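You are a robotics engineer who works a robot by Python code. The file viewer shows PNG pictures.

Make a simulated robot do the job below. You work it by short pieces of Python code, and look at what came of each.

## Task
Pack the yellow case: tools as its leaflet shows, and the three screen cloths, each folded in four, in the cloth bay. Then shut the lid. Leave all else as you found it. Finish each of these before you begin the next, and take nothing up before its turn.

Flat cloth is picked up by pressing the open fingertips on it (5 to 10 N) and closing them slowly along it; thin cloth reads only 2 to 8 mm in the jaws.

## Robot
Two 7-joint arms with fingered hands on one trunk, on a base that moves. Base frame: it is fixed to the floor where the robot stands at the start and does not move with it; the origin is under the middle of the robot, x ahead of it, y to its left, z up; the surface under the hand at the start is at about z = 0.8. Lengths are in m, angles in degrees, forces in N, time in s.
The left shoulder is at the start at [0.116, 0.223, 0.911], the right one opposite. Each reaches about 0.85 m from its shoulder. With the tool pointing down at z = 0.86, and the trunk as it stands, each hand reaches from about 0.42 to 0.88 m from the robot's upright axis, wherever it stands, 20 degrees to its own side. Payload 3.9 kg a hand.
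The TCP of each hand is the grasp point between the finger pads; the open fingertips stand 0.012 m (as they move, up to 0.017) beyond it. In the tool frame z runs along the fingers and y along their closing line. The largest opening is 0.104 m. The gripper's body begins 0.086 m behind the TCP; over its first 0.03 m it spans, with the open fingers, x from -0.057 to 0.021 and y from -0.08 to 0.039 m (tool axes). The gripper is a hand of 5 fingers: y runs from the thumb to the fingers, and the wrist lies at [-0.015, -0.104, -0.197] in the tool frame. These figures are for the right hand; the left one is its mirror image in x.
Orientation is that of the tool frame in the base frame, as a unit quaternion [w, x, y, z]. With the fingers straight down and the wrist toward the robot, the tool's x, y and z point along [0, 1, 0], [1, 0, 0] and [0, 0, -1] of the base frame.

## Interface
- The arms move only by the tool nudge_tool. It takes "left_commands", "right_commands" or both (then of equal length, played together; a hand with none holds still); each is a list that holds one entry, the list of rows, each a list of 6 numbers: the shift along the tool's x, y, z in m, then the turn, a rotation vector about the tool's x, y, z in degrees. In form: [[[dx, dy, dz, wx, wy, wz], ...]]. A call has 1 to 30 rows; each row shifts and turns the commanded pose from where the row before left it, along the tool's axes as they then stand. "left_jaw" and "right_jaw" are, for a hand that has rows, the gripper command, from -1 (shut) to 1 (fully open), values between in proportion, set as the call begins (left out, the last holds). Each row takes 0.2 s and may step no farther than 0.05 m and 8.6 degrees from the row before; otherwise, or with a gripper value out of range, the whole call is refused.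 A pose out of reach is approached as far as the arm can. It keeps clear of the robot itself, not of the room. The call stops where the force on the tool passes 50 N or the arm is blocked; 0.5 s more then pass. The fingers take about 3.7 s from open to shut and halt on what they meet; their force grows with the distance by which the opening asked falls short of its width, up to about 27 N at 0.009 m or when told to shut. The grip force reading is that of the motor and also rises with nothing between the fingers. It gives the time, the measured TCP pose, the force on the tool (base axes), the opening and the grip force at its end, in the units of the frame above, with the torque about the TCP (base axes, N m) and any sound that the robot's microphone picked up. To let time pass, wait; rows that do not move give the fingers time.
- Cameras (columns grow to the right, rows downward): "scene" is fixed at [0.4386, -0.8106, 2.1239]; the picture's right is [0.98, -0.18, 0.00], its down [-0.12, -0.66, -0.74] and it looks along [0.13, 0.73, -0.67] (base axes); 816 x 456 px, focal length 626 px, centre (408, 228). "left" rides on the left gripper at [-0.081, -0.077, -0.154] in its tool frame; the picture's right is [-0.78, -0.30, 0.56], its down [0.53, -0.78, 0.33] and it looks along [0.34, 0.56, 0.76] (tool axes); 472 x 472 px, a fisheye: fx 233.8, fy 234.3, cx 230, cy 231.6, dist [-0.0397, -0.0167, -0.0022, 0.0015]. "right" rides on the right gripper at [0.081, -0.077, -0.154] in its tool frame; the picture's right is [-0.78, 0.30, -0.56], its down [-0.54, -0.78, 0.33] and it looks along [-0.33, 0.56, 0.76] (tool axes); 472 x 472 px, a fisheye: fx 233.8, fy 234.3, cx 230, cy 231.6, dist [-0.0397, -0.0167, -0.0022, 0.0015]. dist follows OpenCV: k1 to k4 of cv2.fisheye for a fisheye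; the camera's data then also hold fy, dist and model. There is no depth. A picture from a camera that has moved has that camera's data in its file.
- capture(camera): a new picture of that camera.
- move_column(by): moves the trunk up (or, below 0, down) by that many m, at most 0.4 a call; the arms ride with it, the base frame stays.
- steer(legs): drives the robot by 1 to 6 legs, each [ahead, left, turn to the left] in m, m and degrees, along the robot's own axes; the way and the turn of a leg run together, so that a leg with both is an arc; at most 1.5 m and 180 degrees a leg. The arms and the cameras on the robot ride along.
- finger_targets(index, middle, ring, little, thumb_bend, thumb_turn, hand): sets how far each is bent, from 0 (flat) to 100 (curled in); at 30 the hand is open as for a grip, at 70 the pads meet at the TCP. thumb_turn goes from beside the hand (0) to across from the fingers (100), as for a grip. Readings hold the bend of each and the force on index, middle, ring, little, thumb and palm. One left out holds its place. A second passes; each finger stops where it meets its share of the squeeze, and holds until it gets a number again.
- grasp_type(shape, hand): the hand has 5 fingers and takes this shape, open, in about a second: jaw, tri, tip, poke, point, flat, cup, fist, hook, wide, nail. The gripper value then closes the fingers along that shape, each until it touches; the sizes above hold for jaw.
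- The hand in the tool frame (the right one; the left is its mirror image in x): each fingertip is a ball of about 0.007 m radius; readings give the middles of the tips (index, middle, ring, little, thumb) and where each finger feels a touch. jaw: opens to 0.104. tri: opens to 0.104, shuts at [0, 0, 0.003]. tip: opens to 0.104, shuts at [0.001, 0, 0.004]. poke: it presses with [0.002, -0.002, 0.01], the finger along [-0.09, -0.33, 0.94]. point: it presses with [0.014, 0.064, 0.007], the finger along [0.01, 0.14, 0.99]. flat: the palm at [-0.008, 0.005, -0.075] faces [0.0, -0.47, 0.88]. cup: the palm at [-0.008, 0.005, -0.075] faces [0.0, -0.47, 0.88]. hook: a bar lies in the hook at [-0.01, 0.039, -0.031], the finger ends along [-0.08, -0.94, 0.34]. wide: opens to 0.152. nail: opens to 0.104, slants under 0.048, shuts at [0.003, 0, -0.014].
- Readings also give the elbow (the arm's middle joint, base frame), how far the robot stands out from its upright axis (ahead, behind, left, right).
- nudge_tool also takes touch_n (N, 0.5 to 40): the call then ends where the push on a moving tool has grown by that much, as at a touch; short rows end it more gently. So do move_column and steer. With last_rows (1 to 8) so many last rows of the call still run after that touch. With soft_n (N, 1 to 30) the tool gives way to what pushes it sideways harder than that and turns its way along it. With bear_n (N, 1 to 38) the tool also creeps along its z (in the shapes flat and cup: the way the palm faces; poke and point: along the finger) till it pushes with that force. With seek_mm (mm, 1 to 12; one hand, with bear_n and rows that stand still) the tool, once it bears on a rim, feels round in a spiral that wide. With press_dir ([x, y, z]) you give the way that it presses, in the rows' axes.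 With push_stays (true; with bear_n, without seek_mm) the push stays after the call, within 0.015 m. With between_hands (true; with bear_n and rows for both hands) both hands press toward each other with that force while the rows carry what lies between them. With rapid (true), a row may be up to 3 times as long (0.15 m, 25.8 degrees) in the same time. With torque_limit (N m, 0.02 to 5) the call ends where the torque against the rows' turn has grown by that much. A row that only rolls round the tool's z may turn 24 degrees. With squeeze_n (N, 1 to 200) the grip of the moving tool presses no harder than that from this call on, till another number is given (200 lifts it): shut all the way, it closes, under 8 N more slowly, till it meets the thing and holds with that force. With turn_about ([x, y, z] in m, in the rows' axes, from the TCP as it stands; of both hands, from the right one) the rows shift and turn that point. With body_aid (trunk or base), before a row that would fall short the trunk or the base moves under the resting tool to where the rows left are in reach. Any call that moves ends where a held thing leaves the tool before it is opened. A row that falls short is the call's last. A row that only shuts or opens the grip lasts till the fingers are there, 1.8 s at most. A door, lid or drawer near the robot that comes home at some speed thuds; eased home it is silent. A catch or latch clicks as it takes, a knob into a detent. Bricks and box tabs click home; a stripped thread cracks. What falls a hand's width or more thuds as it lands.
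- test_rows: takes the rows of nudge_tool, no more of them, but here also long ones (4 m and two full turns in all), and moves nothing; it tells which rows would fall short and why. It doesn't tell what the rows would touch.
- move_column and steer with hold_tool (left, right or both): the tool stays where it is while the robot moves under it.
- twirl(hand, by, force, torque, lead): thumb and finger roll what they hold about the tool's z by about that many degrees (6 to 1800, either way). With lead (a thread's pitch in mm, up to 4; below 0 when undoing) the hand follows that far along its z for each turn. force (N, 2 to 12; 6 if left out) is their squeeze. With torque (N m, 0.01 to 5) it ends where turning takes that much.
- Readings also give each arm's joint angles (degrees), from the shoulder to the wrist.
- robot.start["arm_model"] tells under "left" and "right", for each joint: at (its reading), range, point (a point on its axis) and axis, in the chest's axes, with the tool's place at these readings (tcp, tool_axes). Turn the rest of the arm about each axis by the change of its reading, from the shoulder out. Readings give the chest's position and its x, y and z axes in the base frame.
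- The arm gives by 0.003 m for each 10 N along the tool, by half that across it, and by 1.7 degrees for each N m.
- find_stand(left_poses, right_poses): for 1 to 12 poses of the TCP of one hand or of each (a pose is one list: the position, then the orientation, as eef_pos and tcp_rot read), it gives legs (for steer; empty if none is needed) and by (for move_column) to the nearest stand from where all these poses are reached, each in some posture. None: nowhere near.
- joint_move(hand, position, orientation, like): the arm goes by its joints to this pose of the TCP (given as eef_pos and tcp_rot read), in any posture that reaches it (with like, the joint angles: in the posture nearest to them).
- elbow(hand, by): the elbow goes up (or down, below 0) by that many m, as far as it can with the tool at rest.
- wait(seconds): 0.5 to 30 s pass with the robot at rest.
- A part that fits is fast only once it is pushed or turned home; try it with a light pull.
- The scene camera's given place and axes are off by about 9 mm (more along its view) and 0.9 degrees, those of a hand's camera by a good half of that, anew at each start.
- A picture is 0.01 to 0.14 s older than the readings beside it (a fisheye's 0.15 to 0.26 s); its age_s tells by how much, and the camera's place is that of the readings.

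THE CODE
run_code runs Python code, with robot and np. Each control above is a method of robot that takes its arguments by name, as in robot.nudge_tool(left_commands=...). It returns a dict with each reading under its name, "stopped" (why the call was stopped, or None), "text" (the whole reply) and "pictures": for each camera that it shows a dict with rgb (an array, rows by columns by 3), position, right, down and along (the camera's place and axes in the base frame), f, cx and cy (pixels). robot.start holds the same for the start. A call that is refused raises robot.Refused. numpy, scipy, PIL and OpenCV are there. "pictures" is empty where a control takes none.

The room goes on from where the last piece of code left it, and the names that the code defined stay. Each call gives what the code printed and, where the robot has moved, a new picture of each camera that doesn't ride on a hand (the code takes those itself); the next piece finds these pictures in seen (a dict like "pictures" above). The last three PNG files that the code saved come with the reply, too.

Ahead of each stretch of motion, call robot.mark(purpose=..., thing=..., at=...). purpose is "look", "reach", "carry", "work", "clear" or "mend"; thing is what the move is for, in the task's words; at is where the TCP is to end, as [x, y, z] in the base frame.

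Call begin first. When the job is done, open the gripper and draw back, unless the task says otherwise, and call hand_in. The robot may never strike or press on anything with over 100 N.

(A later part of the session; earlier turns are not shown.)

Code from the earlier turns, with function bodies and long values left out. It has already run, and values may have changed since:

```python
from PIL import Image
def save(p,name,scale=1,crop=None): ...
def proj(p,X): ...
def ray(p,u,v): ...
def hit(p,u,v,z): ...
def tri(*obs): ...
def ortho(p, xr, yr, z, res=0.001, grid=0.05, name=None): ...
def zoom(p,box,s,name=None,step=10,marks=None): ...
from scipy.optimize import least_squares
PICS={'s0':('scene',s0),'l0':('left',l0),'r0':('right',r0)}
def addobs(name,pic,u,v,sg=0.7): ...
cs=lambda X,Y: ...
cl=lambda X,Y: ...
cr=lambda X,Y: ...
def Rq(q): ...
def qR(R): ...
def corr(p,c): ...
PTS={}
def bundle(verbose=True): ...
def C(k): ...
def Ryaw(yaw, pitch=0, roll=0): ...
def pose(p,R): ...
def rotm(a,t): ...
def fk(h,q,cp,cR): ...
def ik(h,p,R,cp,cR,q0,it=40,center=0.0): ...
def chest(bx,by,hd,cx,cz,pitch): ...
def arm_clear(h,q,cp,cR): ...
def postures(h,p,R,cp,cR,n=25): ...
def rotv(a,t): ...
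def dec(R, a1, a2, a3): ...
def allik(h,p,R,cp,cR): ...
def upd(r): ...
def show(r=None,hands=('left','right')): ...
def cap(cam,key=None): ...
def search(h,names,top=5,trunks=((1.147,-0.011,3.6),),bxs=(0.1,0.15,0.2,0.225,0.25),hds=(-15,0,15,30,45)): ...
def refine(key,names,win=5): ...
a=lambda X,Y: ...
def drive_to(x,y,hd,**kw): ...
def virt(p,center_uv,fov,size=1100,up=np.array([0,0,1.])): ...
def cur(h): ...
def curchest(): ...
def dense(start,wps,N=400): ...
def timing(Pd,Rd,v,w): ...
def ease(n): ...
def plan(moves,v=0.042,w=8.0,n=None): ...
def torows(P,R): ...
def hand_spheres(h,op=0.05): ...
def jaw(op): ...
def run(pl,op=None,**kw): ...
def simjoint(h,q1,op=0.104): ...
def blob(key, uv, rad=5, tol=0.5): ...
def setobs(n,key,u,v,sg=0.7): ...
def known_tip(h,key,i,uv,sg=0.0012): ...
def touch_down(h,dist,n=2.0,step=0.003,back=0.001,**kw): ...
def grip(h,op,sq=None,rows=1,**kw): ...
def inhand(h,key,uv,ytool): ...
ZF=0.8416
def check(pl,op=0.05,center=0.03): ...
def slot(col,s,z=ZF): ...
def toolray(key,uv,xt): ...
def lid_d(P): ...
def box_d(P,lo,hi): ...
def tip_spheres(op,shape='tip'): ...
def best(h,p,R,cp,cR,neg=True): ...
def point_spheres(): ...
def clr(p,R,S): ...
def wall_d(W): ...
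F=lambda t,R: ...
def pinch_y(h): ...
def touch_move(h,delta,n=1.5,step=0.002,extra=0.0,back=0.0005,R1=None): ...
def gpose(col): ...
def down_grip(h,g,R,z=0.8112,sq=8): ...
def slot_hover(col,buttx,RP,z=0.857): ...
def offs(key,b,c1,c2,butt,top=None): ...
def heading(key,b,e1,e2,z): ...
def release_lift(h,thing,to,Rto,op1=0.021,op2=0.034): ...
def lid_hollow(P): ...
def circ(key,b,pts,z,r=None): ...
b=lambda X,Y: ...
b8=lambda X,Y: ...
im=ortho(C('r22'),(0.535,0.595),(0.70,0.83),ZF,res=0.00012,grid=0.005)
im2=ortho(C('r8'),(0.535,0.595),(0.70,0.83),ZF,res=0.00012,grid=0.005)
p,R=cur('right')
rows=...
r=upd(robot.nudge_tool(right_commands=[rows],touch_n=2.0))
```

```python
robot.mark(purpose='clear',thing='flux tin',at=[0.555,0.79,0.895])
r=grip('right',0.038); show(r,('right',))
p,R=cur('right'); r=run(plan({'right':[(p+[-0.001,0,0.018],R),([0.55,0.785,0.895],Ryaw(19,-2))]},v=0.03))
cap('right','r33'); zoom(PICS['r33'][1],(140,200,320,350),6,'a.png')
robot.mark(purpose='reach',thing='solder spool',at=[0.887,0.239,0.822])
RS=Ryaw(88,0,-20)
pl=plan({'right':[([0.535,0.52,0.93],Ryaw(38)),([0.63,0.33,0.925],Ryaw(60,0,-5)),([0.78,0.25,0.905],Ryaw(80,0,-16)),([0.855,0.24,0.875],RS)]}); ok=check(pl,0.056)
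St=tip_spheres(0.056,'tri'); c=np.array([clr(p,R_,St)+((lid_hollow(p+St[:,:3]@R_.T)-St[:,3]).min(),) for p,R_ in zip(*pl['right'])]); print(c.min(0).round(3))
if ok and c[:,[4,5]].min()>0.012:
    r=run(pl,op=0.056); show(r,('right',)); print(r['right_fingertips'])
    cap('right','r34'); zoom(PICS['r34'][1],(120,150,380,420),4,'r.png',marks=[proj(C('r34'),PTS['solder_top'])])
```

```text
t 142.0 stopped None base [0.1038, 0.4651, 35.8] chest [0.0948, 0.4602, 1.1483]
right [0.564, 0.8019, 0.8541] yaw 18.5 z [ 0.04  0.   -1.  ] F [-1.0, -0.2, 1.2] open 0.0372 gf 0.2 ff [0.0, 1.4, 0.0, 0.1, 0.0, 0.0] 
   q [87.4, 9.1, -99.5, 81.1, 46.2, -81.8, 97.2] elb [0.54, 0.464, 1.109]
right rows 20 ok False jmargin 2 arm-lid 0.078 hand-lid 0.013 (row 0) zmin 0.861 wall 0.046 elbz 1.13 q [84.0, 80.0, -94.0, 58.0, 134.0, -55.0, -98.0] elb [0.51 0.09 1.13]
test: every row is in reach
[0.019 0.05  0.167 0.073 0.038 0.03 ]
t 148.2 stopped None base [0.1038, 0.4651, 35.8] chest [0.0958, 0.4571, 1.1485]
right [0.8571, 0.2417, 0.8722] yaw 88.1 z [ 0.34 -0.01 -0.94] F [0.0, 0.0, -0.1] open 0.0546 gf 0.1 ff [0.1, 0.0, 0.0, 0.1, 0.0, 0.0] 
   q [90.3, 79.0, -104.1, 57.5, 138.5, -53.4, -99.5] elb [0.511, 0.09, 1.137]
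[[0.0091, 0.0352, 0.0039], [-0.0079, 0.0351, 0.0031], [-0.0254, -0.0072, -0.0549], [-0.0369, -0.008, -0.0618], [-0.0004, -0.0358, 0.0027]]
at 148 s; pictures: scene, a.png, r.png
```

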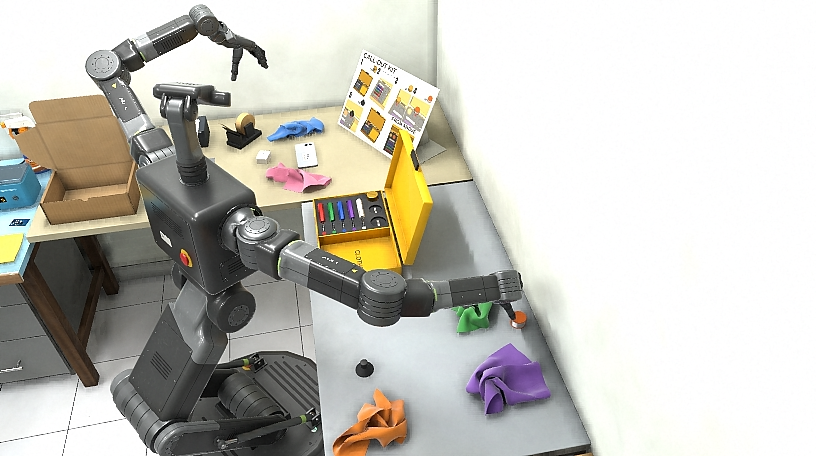

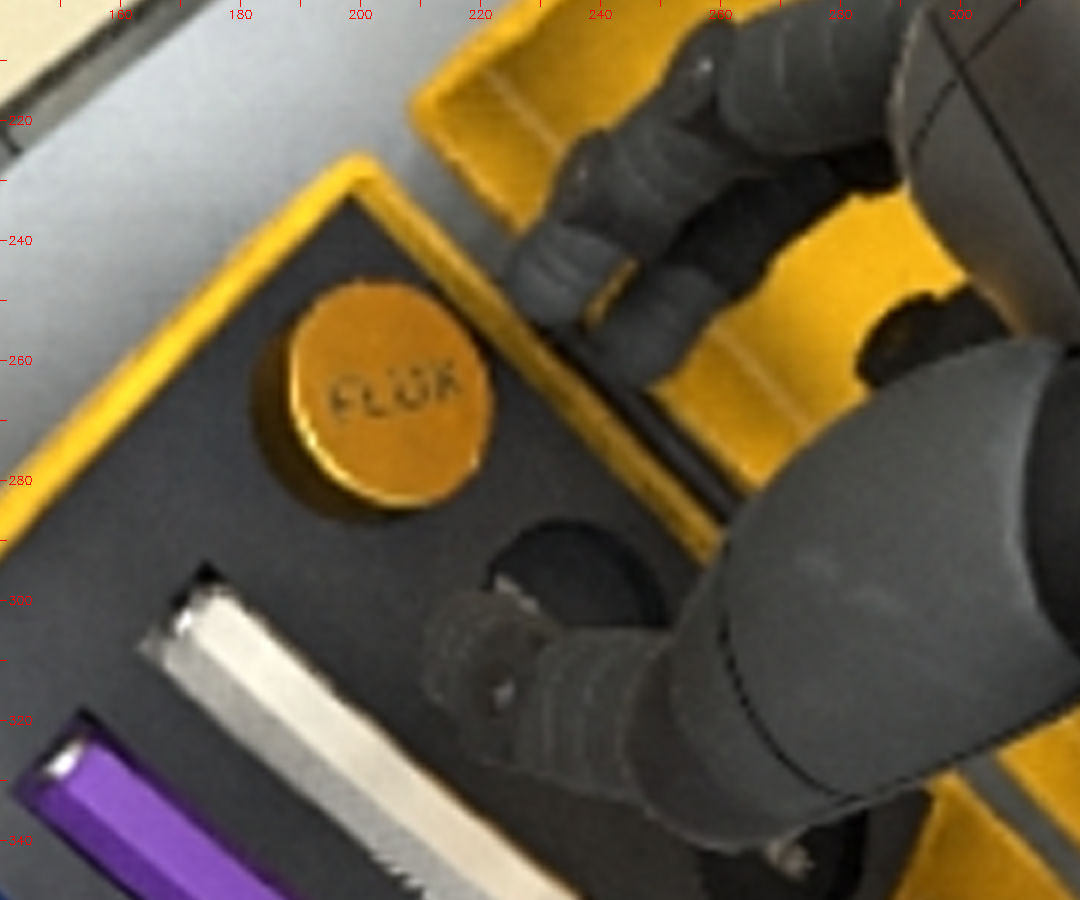

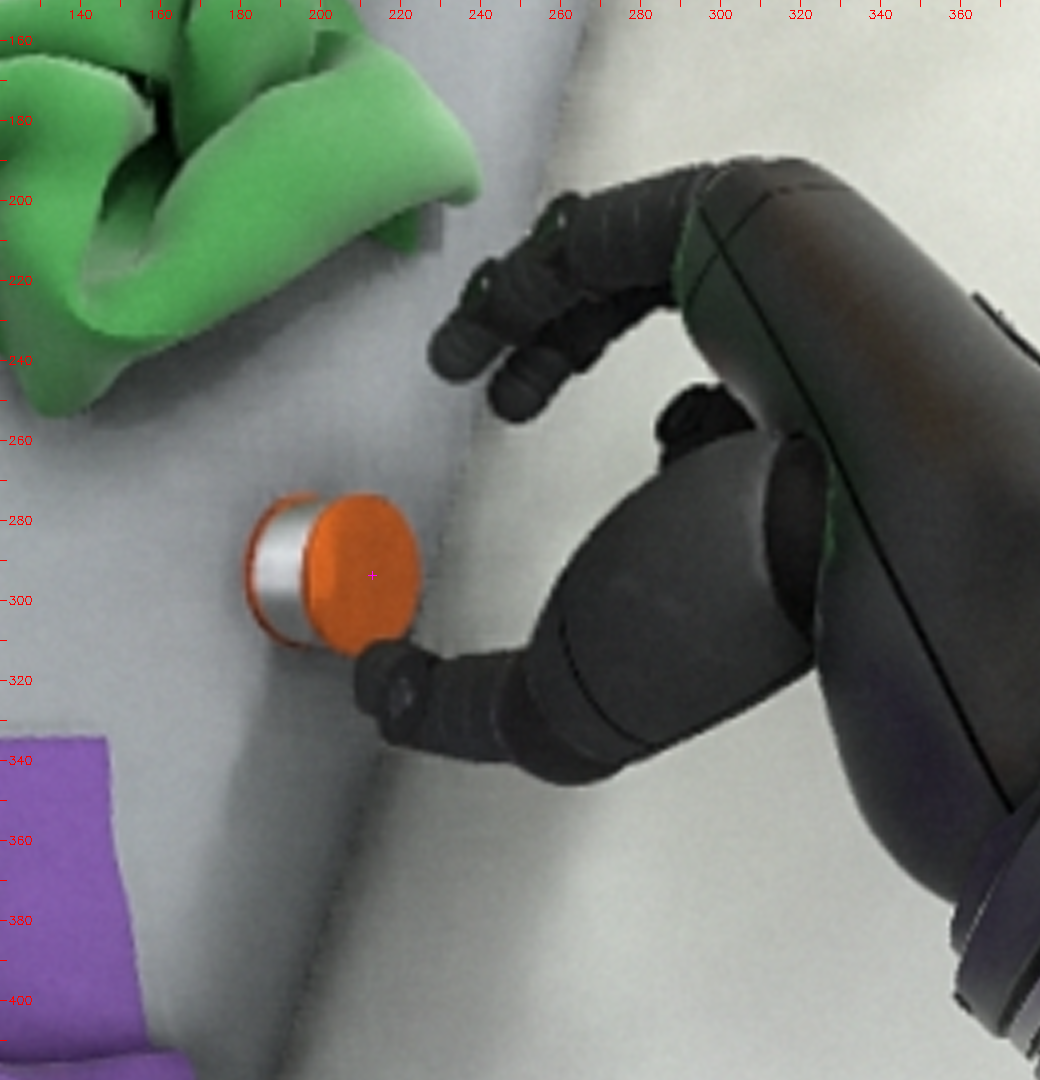

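```python
b=lambda X,Y:(120+X/4,150+Y/4)
for z in (0.822,0.824,0.826): tt=circ('r34',b,[(365,494),(325,510),(308,565),(322,630),(355,655),(412,620),(422,570),(405,515)],z)
tb=circ('r34',b,[(305,494),(262,515),(245,570),(260,620),(300,646)],0.801)
print('wall',hit(C('r34'),*b(452,500),0.8),hit(C('r34'),*b(385,765),0.8),hit(C('r34'),*b(545,160),0.8))
St=tip_spheres(0.05,'tri')
for yaw in (70,80,90,100):
    print(yaw,[round(clr(np.array([0.885,0.239,0.821]),Ryaw(yaw,0,ro),St)[4],3) for ro in (0,-10,-15,-20,-25)])
```

```text
circle [0.8901 0.2406 0.0217] res 0.001
circle [0.8881 0.2397 0.0214] res 0.001
circle [0.8861 0.2389 0.0211] res 0.001
circle [0.8875 0.2397 0.0208] res 0.0003
wall [0.93830944 0.28832134 0.8       ] [0.94512616 0.19935538 0.8       ] [0.93428327 0.4414986  0.8       ]
70 [np.float64(-0.014), np.float64(-0.006), np.float64(-0.002), np.float64(0.001), np.float64(0.005)]
80 [np.float64(-0.012), np.float64(-0.003), np.float64(0.001), np.float64(0.004), np.float64(0.009)]
90 [np.float64(-0.011), np.float64(0.001), np.float64(0.005), np.float64(0.009), np.float64(0.013)]
100 [np.float64(-0.029), np.float64(0.004), np.float64(0.008), np.float64(0.011), np.float64(0.015)]
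at 148 s; pictures: none, as the robot has not moved
```

```python
RS=Ryaw(95,0,-18); gs=np.array([0.8875,0.2397,0.8165])-RS@np.array([0,-0.0005,0.0035]); print(gs)
r=run(plan({'right':[(gs+[-0.006,0,0.028],Ryaw(93,0,-19)),(gs,RS)]},v=0.016)); show(r,('right',))
r=grip('right',0,6); show(r,('right',)); print(r['right_fingertips'],r['right_touch'])
cap('right','r35'); zoom(PICS['r35'][1],(140,200,320,350),6,'r.png')
```

```text
[0.88637898 0.24010383 0.8198287 ]
t 149.7 stopped None base [0.1038, 0.4651, 35.8] chest [0.0962, 0.4576, 1.1486]
right [0.8856, 0.2402, 0.8196] yaw 95.1 z [ 0.31  0.03 -0.95] F [0.2, -0.2, 0.1] open 0.0546 gf 0.1 ff [0.1, 0.0, 0.0, 0.0, 0.0, 0.1] 
   q [76.1, 59.5, -98.2, 19.5, 151.6, -71.0, -120.5] elb [0.559, 0.182, 1.089]
t 151.3 stopped None base [0.1038, 0.4651, 35.8] chest [0.0961, 0.4574, 1.1486]
right [0.8863, 0.2409, 0.8194] yaw 95.1 z [ 0.31  0.03 -0.95] F [0.0, -0.3, 0.2] open 0.0341 gf 5.9 ff [2.7, 2.9, 0.0, 0.0, 6.1, 0.0] 
   q [76.1, 59.0, -98.1, 18.8, 151.6, -71.2, -120.6] elb [0.56, 0.184, 1.089]
[[0.0088, 0.024, 0.0038], [-0.0075, 0.0232, 0.0043], [-0.0256, -0.0069, -0.0601], [-0.0367, -0.0081, -0.0657], [0.0011, -0.0282, 0.0034]] [[0.0081, 0.018, 0.0043], [-0.0069, 0.019, 0.0037], None, None, [-0.0001, -0.0222, 0.003]]
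at 151 s; pictures: scene, r.png
```

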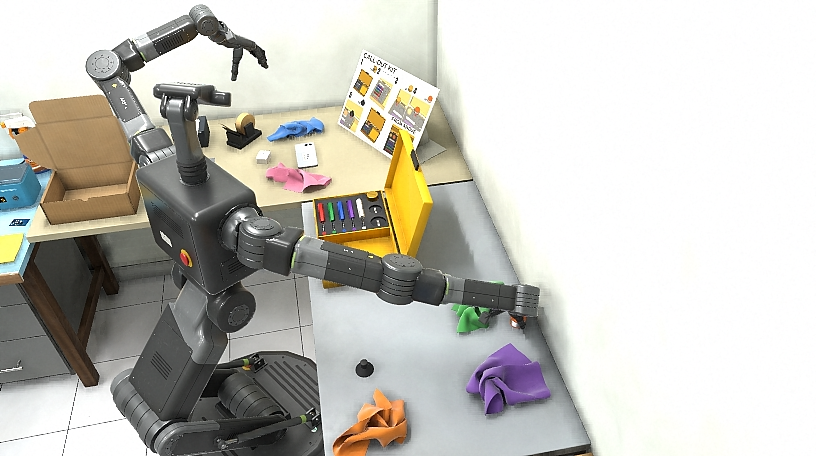

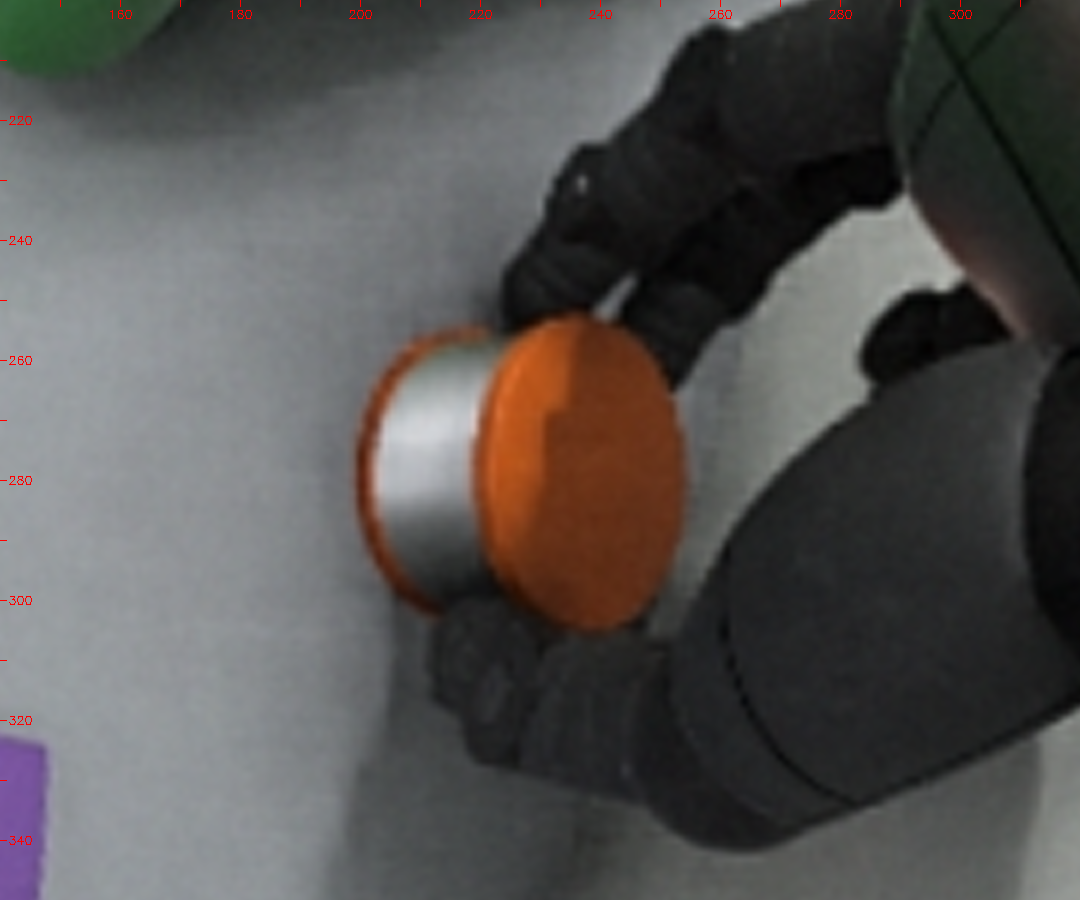

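```python
b=lambda X,Y:(140+X/6,200+Y/6); p,R=cur('right')
tb=circ('r35',b,[(465,326),(410,346),(370,400),(356,475),(372,550),(405,598),(435,614)],0.801,0.0205)
sp_t=R.T@(np.r_[tb,0.8003]-p); print(sp_t)
robot.mark(purpose='carry',thing='solder spool',at=[0.565,0.744,0.853])
RP=Ryaw(40,0,-18); tgt=np.array([0.5645,0.7437,0.849])-RP@sp_t; print(tgt)
pl=plan({'right':[(p+[-0.012,0,0.035],RS),([0.78,0.255,0.91],Ryaw(85,0,-18)),([0.62,0.34,0.925],Ryaw(66,0,-18)),([0.535,0.52,0.925],Ryaw(48,0,-18)),([0.548,0.71,0.90],RP),(tgt,RP)]}); ok=check(pl,0.04)
St=tip_spheres(0.04,'tri'); c=np.array([(lid_hollow(p+St[:,:3]@R_.T)-St[:,3]).min() for p,R_ in zip(*pl['right'])]); print(c.round(3))
if ok and c.min()>0.006:
    r=run(pl); show(r,('right',)); print(r['right_fingertips'],r['right_touch'])
    cap('right','r36'); zoom(PICS['r36'][1],(140,200,320,350),6,'r.png')
```

```text
circle [0.8867 0.2405 0.02  ] res 0.0007
[ 0.00551176 -0.0003896   0.01829173]
[0.56453461 0.74426486 0.86809969]
right rows 20 ok False jmargin 2 arm-lid 0.069 hand-lid -0.000 (row 20) zmin 0.806 wall 0.018 elbz 1.08 q [81.0, 16.0, -90.0, 93.0, 38.0, -92.0, 67.0] elb [0.55 0.42 1.08]
test: right hand would fall short: row 11, 12, 13 (row 11: joint 4 at its end (1 is at the shoulder); short by 0.043 m and 4.0 degrees; another posture of the arm reaches the last pose; with body_aid the robot looks for a place from which the rows are in reach)
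[0.263 0.255 0.236 0.209 0.182 0.155 0.128 0.105 0.081 0.058 0.043 0.04
 0.044 0.062 0.075 0.072 0.068 0.062 0.053 0.034 0.021]
at 151 s; pictures: scene
```

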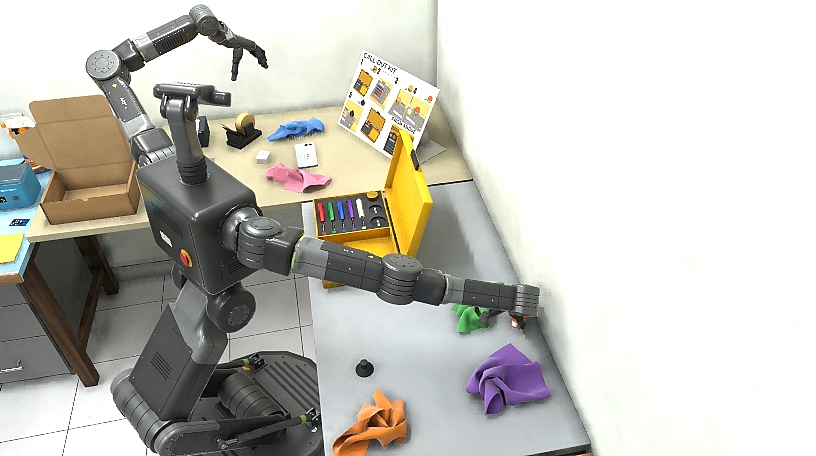

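```python
p,R=cur('right')
pl=plan({'right':[(p+[-0.012,0,0.035],RS),([0.78,0.255,0.905],Ryaw(88,0,-12)),([0.63,0.34,0.91],Ryaw(78,3,0)),([0.548,0.52,0.91],Ryaw(62,3,-3)),([0.548,0.71,0.90],Ryaw(44,0,-16)),(tgt,RP)]}); ok=check(pl,0.04)
c=np.array([(lid_hollow(p+St[:,:3]@R_.T)-St[:,3]).min() for p,R_ in zip(*pl['right'])]); print(c.round(3))
if ok and c.min()>0.012:
    r=run(pl); show(r,('right',)); print(r['right_fingertips'],r['right_touch'])
    cap('right','r36'); zoom(PICS['r36'][1],(140,200,320,350),6,'r.png')
```

```text
right rows 20 ok True jmargin 10 arm-lid 0.070 hand-lid -0.000 (row 20) zmin 0.806 wall 0.018 elbz 1.09 q [83.0, 16.0, -92.0, 93.0, 39.0, -91.0, 68.0] elb [0.55 0.43 1.09]
test: every row is in reach
[0.263 0.255 0.236 0.211 0.184 0.157 0.13  0.104 0.078 0.051 0.027 0.013
 0.018 0.043 0.048 0.049 0.05  0.051 0.052 0.034 0.021]
t 155.9 stopped None base [0.1038, 0.4651, 35.8] chest [0.0953, 0.4601, 1.1473]
right [0.5626, 0.7447, 0.8677] yaw 40.3 z [ 0.2  -0.23 -0.95] F [0.1, -0.2, -1.3] open 0.0348 gf 5.9 ff [2.9, 2.9, 0.0, 0.0, 5.7, 0.0] 
   q [83.8, 16.2, -92.8, 93.4, 40.0, -89.8, 69.4] elb [0.557, 0.427, 1.09]
[[0.0087, 0.0236, 0.0038], [-0.0075, 0.0232, 0.0043], [-0.0251, -0.0051, -0.0645], [-0.0372, -0.0059, -0.0714], [0.0011, -0.0282, 0.0034]] [[0.0087, 0.0185, 0.0037], [-0.0065, 0.0179, 0.0041], None, None, [-0.0002, -0.0219, 0.0031]]
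at 156 s; pictures: scene, r.png
```

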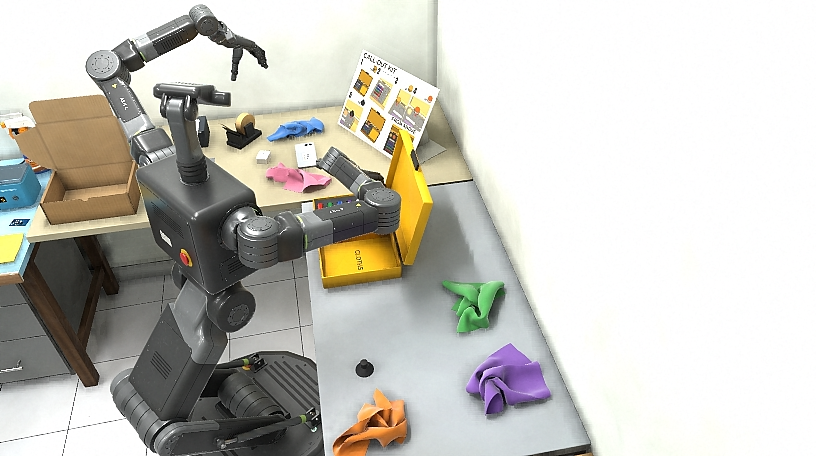

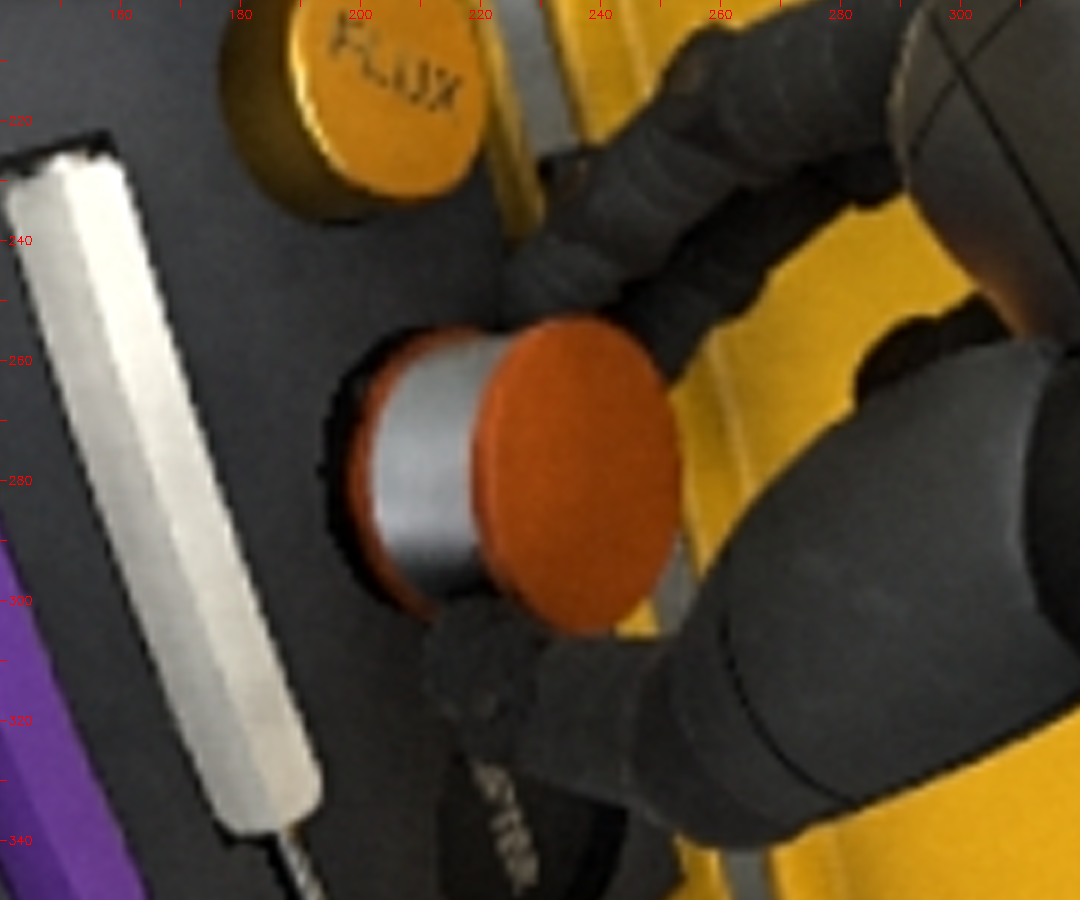

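```python
p,R=cur('right'); zb=(p+R@sp_t)[2]; print(p+R@sp_t)
pk=circ('r36',b,[(400,328),(355,362),(326,420),(320,475),(330,535),(355,578),(390,610)],0.841,0.0215)
tb=circ('r36',b,[(460,326),(405,342),(365,400),(347,475),(366,550),(402,598),(430,617)],zb+0.0007,0.0205)
d=pk-tb; print(d)
```

```text
[0.56251435 0.74419031 0.84859892]
circle [0.5643 0.7438 0.02  ] res 0.0002
circle [0.5613 0.7447 0.02  ] res 0.0006
[ 0.00304277 -0.00087068]
at 156 s; pictures: none, as the robot has not moved
```

```python
r=touch_move('right',[0.0027,-0.0008,-0.004],extra=0.018,n=2.0); show(r,('right',)); print(r['right_fingertips'],r['right_touch'])
p,R=cur('right'); print(p+R@sp_t)
cap('right','r37'); zoom(PICS['r37'][1],(140,200,320,350),6,'r.png')
```

```text
t 159.4 stopped None base [0.1038, 0.4651, 35.8] chest [0.0954, 0.4604, 1.1473]
right [0.566, 0.7432, 0.8566] yaw 40.3 z [ 0.2  -0.23 -0.95] F [-0.2, 1.0, -0.8] open 0.0322 gf 6.1 ff [3.1, 3.3, 0.0, 0.0, 5.7, 0.0] 
   q [82.6, 16.6, -93.2, 92.9, 38.9, -88.7, 69.4] elb [0.556, 0.424, 1.084]
[[0.0101, 0.0237, 0.0042], [-0.0075, 0.0232, 0.0043], [-0.0251, -0.0051, -0.0645], [-0.0372, -0.0059, -0.0714], [0.0011, -0.0282, 0.0034]] [[0.0086, 0.0189, 0.0052], [-0.0077, 0.0178, 0.0036], None, None, [0.0003, -0.022, 0.0029]]
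[0.56591435 0.74269031 0.83749892]
at 159 s; pictures: scene, r.png
```

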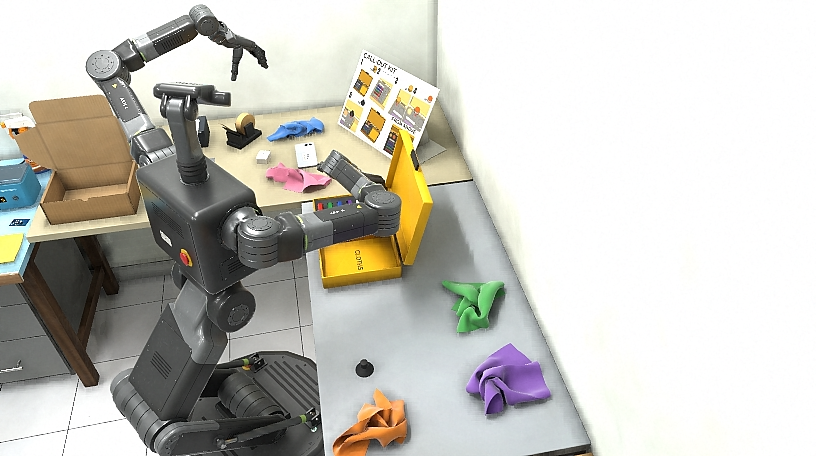

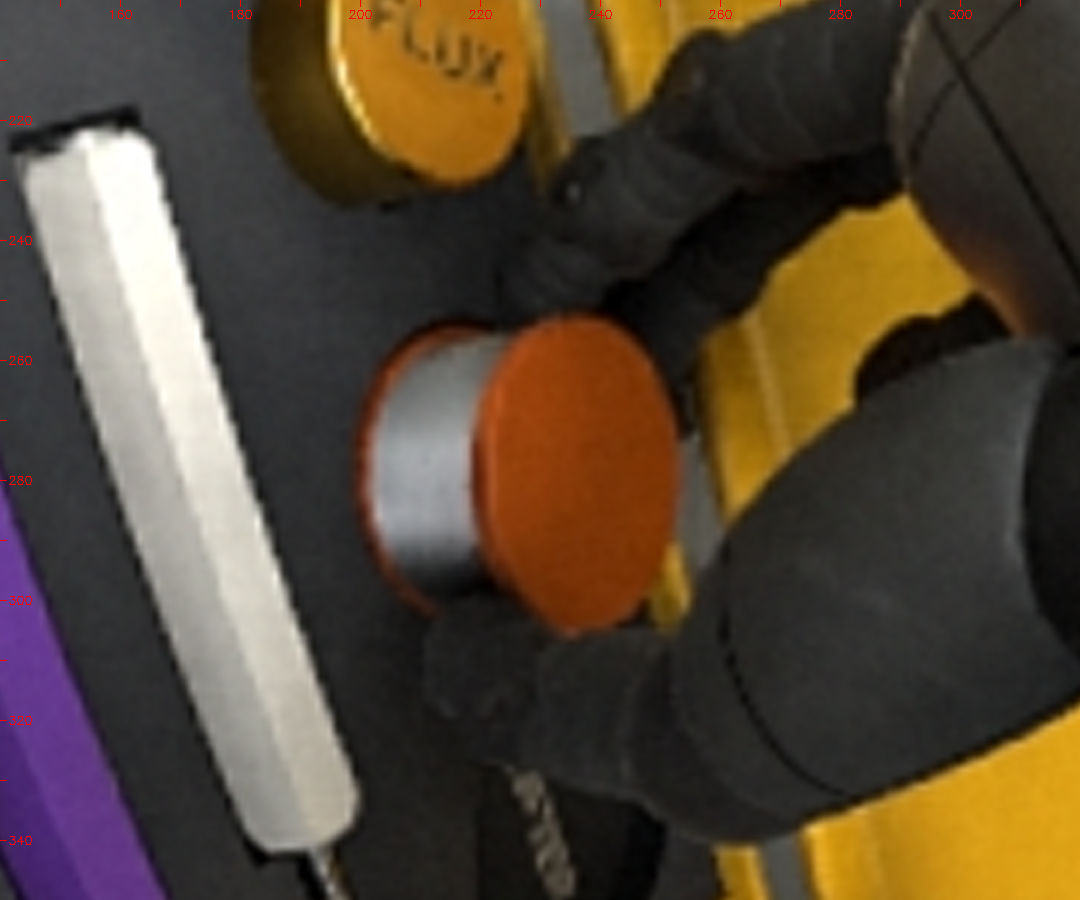

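```python
robot.mark(purpose='clear',thing='solder spool',at=[0.55,0.72,0.905])
r=grip('right',0.044); show(r,('right',))
p,R=cur('right'); r=run(plan({'right':[(p+[-0.001,0,0.022],R),([0.55,0.715,0.905],Ryaw(44,0,-12))]},v=0.03))
cap('right','r38'); zoom(PICS['r38'][1],(120,160,320,350),5.5,'r.png')
b=lambda X,Y:(120+X/5,170+Y/5)
zoom(PICS['r23'][1],(165,140,245,220),8,'a.png'); zoom(PICS['r26'][1],(285,340,345,400),10,'b.png')
```

```text
t 161.0 stopped None base [0.1038, 0.4651, 35.8] chest [0.0954, 0.4601, 1.1473]
right [0.5659, 0.7425, 0.8564] yaw 40.3 z [ 0.2  -0.24 -0.95] F [-0.1, -0.1, -0.2] open 0.0442 gf 0.0 ff [0.0, 0.0, 0.0, 0.1, 0.0, 0.1] 
   q [82.6, 16.6, -93.2, 92.9, 38.9, -88.8, 69.4] elb [0.556, 0.424, 1.084]
at 162 s; pictures: scene, r.png, a.png, b.png
```

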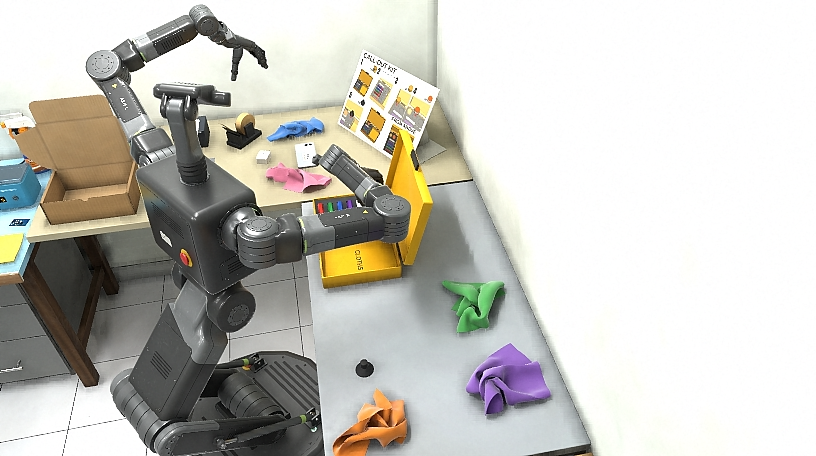

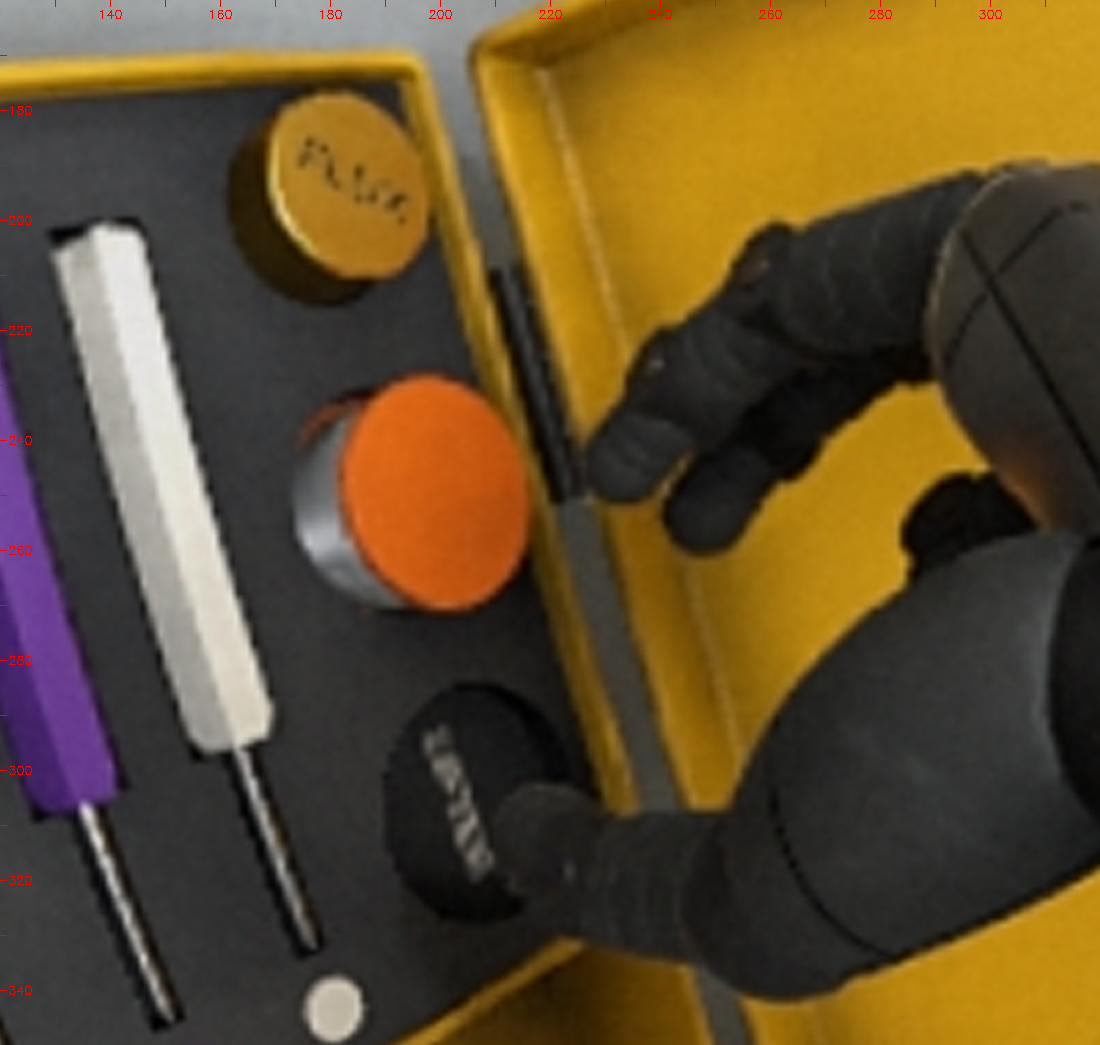

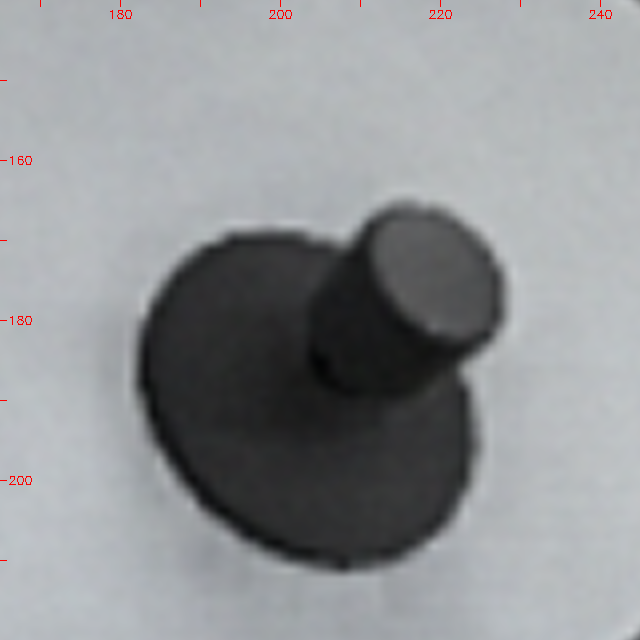

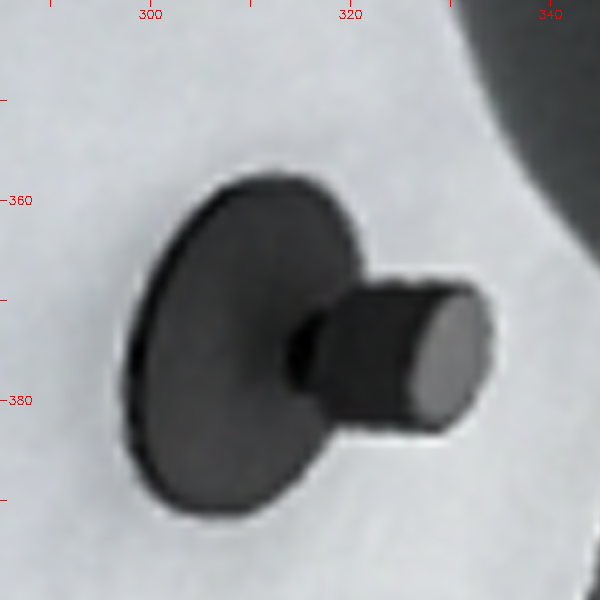

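```python
kt,e=tri((C('r23'),165+437/8,140+272/8),(C('r26'),285+451/10,340+358/10)); print(kt,e)
b=lambda X,Y:(165+X/8,140+Y/8)
def circ(key,b,pts,z,r=None):
    P=np.array([hit(C(key),*b(*q),z)[:2] for q in pts]); c0=P.mean(0) if r is None else cur('right')[0][:2]
    s=least_squares(lambda x:np.linalg.norm(P-x[:2],axis=1)-(r if r else x[2]),np.r_[c0,0.02]); 
    print('circle',s.x.round(4),'res',np.abs(s.fun).max().round(4)); return s.x[:2]
cb=circ('r23',b,[(265,228),(180,265),(137,365),(190,495),(340,571),(440,530),(479,440)],0.801)
ck=circ('r23',b,[(410,203),(368,245),(390,305),(455,338),(505,295),(475,228)],kt[2])
b=lambda X,Y:(120+X/5.5,160+Y/5.5)
circ('r38',b,[(425,373),(365,405),(340,480),(380,580),(445,612),(510,570),(530,495),(495,408)],0.8565)
circ('r38',b,[(472,681),(410,715),(384,800),(410,885),(470,921),(540,715),(585,780)],0.841)
```

```text
[0.46054546 0.16250162 0.82958047] [3.2143919519692085e-05, 3.214391951968814e-05]
circle [0.4618 0.1624 0.0243] res 0.0007
circle [0.4601 0.1624 0.0093] res 0.0003
circle [0.5636 0.7437 0.0215] res 0.0007
circle [0.5663 0.6824 0.0246] res 0.002
at 162 s; pictures: none, as the robot has not moved
```

```python
gc=np.array([0.4612,0.1624]); R=Ryaw(100,0)
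robot.mark(purpose='reach',thing='lifter (suction cup)',at=[0.461,0.162,0.826])
pl=plan({'right':[([0.535,0.50,0.915],Ryaw(68,0,-2)),([0.505,0.29,0.895],Ryaw(92)),([gc[0]+0.002,gc[1]+0.005,0.86],R),([gc[0],gc[1],0.842],R)]}); ok=check(pl,0.04)
if ok:
    r=run(pl,op=0.038); show(r,('right',))
    r=run(plan({'right':[([gc[0],gc[1],0.8255],R)]},v=0.01)); show(r,('right',))
    r=grip('right',0,6); show(r,('right',)); print(r['right_fingertips'],r['right_touch'])
    cap('right','r39'); zoom(PICS['r39'][1],(140,200,320,350),6,'r.png')
```

```text
right rows 16 ok True jmargin 5 arm-lid 0.079 hand-lid 0.021 (row 0) zmin 0.830 wall 0.335 elbz 1.10 q [82.0, 133.0, -108.0, 119.0, 126.0, -61.0, -98.0] elb [ 0.24 -0.03  1.18]
test: every row is in reach
t 166.0 stopped None base [0.1038, 0.4651, 35.8] chest [0.0943, 0.4567, 1.1469]
right [0.4617, 0.1603, 0.8409] yaw 100.2 z [-0.  0. -1.] F [0.0, -0.3, 0.1] open 0.039 gf 0.1 ff [0.0, 0.1, 0.0, 0.0, 0.1, 0.1] 
   q [85.7, 133.2, -109.7, 119.0, 123.5, -63.4, -96.1] elb [0.237, -0.026, 1.167]
t 167.6 stopped None base [0.1038, 0.4651, 35.8] chest [0.0943, 0.4566, 1.1469]
right [0.4627, 0.1637, 0.8256] yaw 100.1 z [-0.  0. -1.] F [0.1, -0.2, 0.2] open 0.039 gf 0.1 ff [0.1, 0.0, 0.0, 0.0, 0.0, 0.0] 
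   q [86.4, 131.7, -112.8, 118.4, 122.5, -60.9, -96.6] elb [0.245, -0.027, 1.163]
t 169.6 stopped None base [0.1038, 0.4651, 35.8] chest [0.0942, 0.4567, 1.1469]
right [0.463, 0.1642, 0.8255] yaw 100.1 z [-0.  0. -1.] F [0.1, -0.2, 0.7] open 0.014 gf 4.2 ff [1.2, 2.2, 0.1, 0.1, 3.2, 0.0] 
   q [86.4, 131.6, -112.8, 118.4, 122.5, -60.9, -96.5] elb [0.245, -0.027, 1.163]
[[0.0095, 0.0133, 0.0045], [-0.0084, 0.0122, 0.0046], [-0.0248, -0.0069, -0.0602], [-0.0364, -0.0071, -0.0663], [-0.0003, -0.0154, 0.0027]] [[0.0059, 0.0096, 0.0034], [-0.0055, 0.0072, 0.004], None, None, [0.0008, -0.0095, 0.0034]]
at 170 s; pictures: scene, r.png
```

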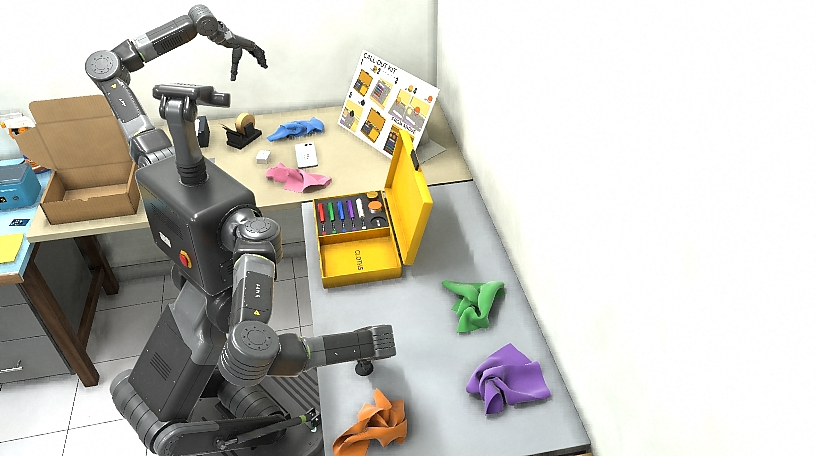

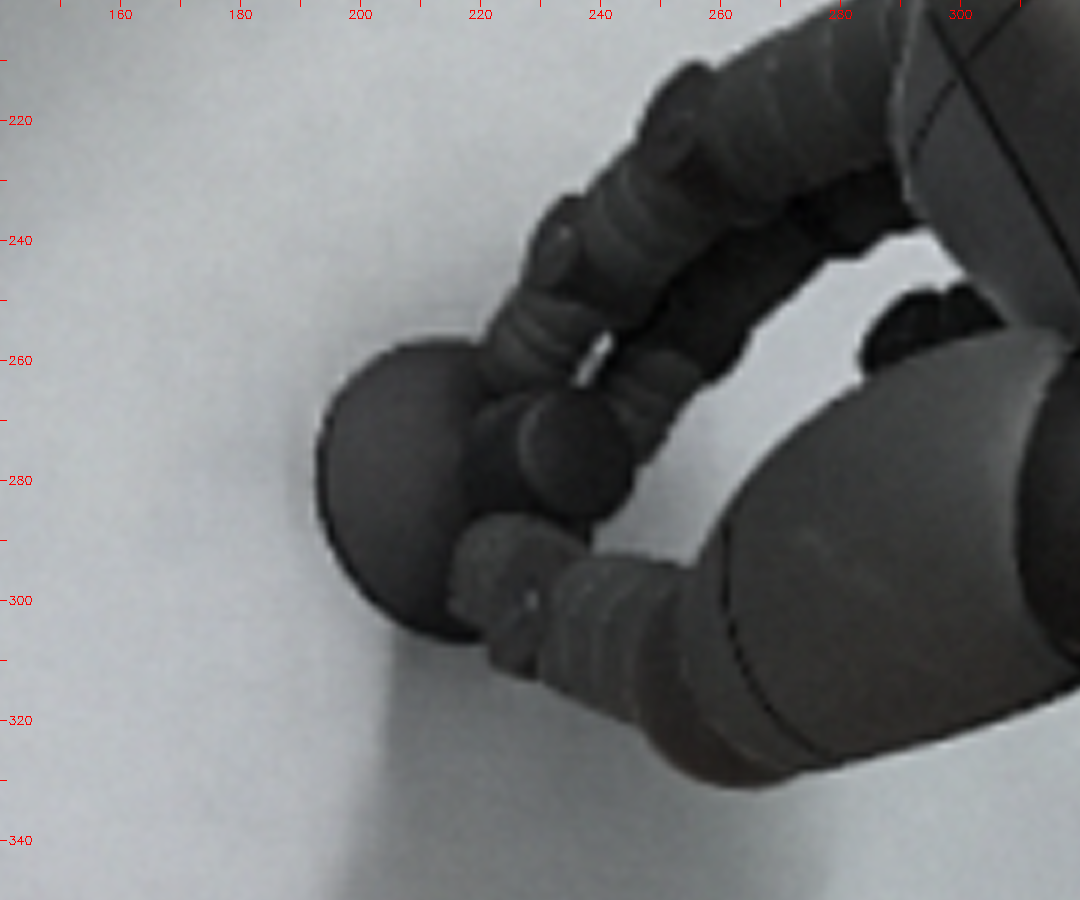

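```python
b=lambda X,Y:(140+X/6,200+Y/6); p,R=cur('right')
cb=circ('r39',b,[(455,336),(380,350),(330,400),(315,480),(335,560),(390,620),(460,643)],0.801,0.0238)
cu_t=R.T@(np.r_[cb,0.8003]-p); print(cu_t)
robot.mark(purpose='carry',thing='lifter (suction cup)',at=[0.566,0.682,0.858])
RP=Ryaw(45,0,0); tgt=np.array([0.566,0.6825,0.850])-RP@cu_t
pl=plan({'right':[(p+[0.002,0.004,0.035],R),([0.51,0.30,0.905],Ryaw(90)),([0.54,0.50,0.915],Ryaw(66)),([0.552,0.655,0.905],Ryaw(48)),(tgt,RP)]}); ok=check(pl,0.02)
St=tip_spheres(0.02,'tri'); c=np.array([(lid_hollow(p+St[:,:3]@R_.T)-St[:,3]).min() for p,R_ in zip(*pl['right'])]); print(c.round(3))
if ok and c.min()>0.01:
    r=run(pl); show(r,('right',)); print(r['right_fingertips'],r['right_touch'])
    cap('right','r40'); zoom(PICS['r40'][1],(140,200,320,350),6,'r.png')
```

```text
circle [0.4615 0.1644 0.02  ] res 0.0006
[0.00133386 0.00033131 0.02520669]
right rows 16 ok True jmargin 7 arm-lid 0.062 hand-lid -0.008 (row 16) zmin 0.813 wall 0.314 elbz 1.06 q [74.0, 37.0, -79.0, 111.0, 42.0, -77.0, 64.0] elb [0.57 0.3  1.06]
test: every row is in reach
[0.273 0.273 0.257 0.223 0.186 0.15  0.115 0.082 0.054 0.039 0.045 0.053
 0.05  0.046 0.04  0.027 0.018]
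t 174.1 stopped None base [0.1038, 0.4651, 35.8] chest [0.0956, 0.4594, 1.1468]
right [0.567, 0.6809, 0.8727] yaw 45.0 z [ 0. -0. -1.] F [0.0, 0.0, 0.1] open 0.0122 gf 3.8 ff [1.7, 2.5, 0.0, 0.0, 3.9, 0.0] 
   q [76.6, 38.0, -83.1, 111.0, 42.7, -75.4, 66.9] elb [0.578, 0.3021, 1.069]
[[0.0082, 0.0136, 0.0027], [-0.0098, 0.0105, 0.0042], [-0.0249, -0.0053, -0.0646], [-0.0358, -0.0065, -0.0694], [-0.0003, -0.0154, 0.0027]] [[0.0064, 0.0077, 0.0038], [-0.0057, 0.0063, 0.0042], None, None, [-0.0004, -0.0092, 0.004]]
at 174 s; pictures: scene, r.png
```

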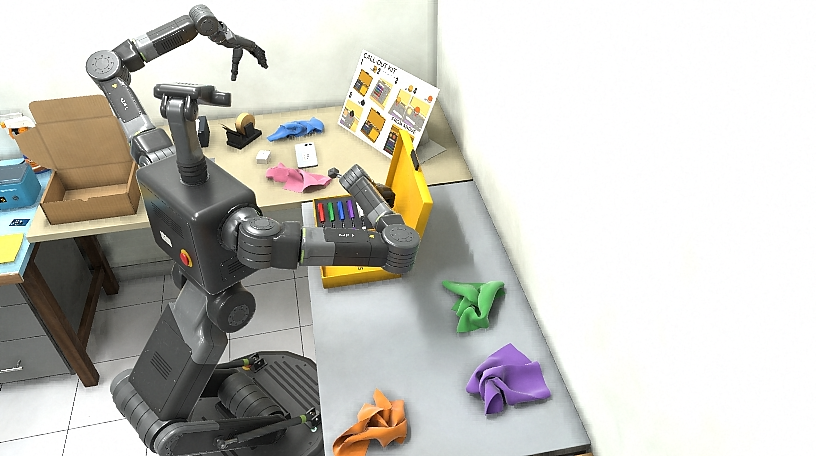

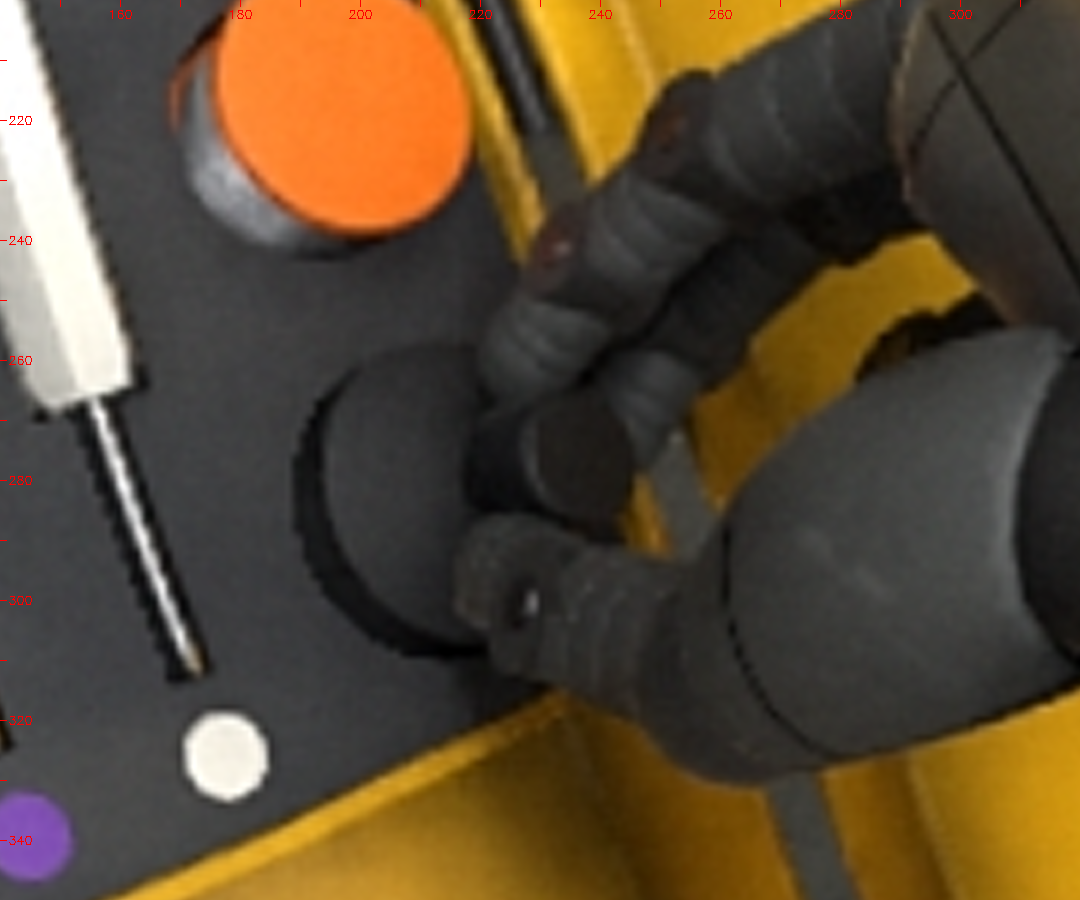

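```python
p,R=cur('right'); zb=(p+R@cu_t)[2]; print(p+R@cu_t)
pk=circ('r40',b,[(352,368),(310,420),(291,490),(305,565),(350,625),(420,657),(480,657)],0.841,0.0245)
tb=circ('r40',b,[(450,343),(385,352),(340,395),(322,480),(345,565),(395,622),(465,646)],zb+0.002,0.0232)
d=pk-tb; print(d)
d=np.clip(d,-0.003,0.003)
r=touch_move('right',[d[0],d[1],-0.004],extra=0.016,n=1.5); show(r,('right',))
p,R=cur('right'); print(p+R@cu_t)
cap('right','r41'); zoom(PICS['r41'][1],(140,200,320,350),6,'r.png')
```

```text
[0.56631894 0.68201194 0.84748957]
circle [0.5662 0.6807 0.02  ] res 0.0005
circle [0.5658 0.6814 0.02  ] res 0.0009
[ 0.0004046  -0.00070618]
t 177.1 stopped None base [0.1038, 0.4651, 35.8] chest [0.0955, 0.4593, 1.1476]
right [0.5674, 0.6805, 0.8574] yaw 45.0 z [ 0. -0. -1.] F [0.0, -0.5, 0.4] open 0.013 gf 5.0 ff [1.8, 3.3, 0.0, 0.1, 4.9, 0.0] 
   q [75.6, 37.9, -84.7, 110.1, 41.0, -73.5, 67.6] elb [0.577, 0.301, 1.064]
[0.56669963 0.68156537 0.83218809]
at 177 s; pictures: scene, r.png
```

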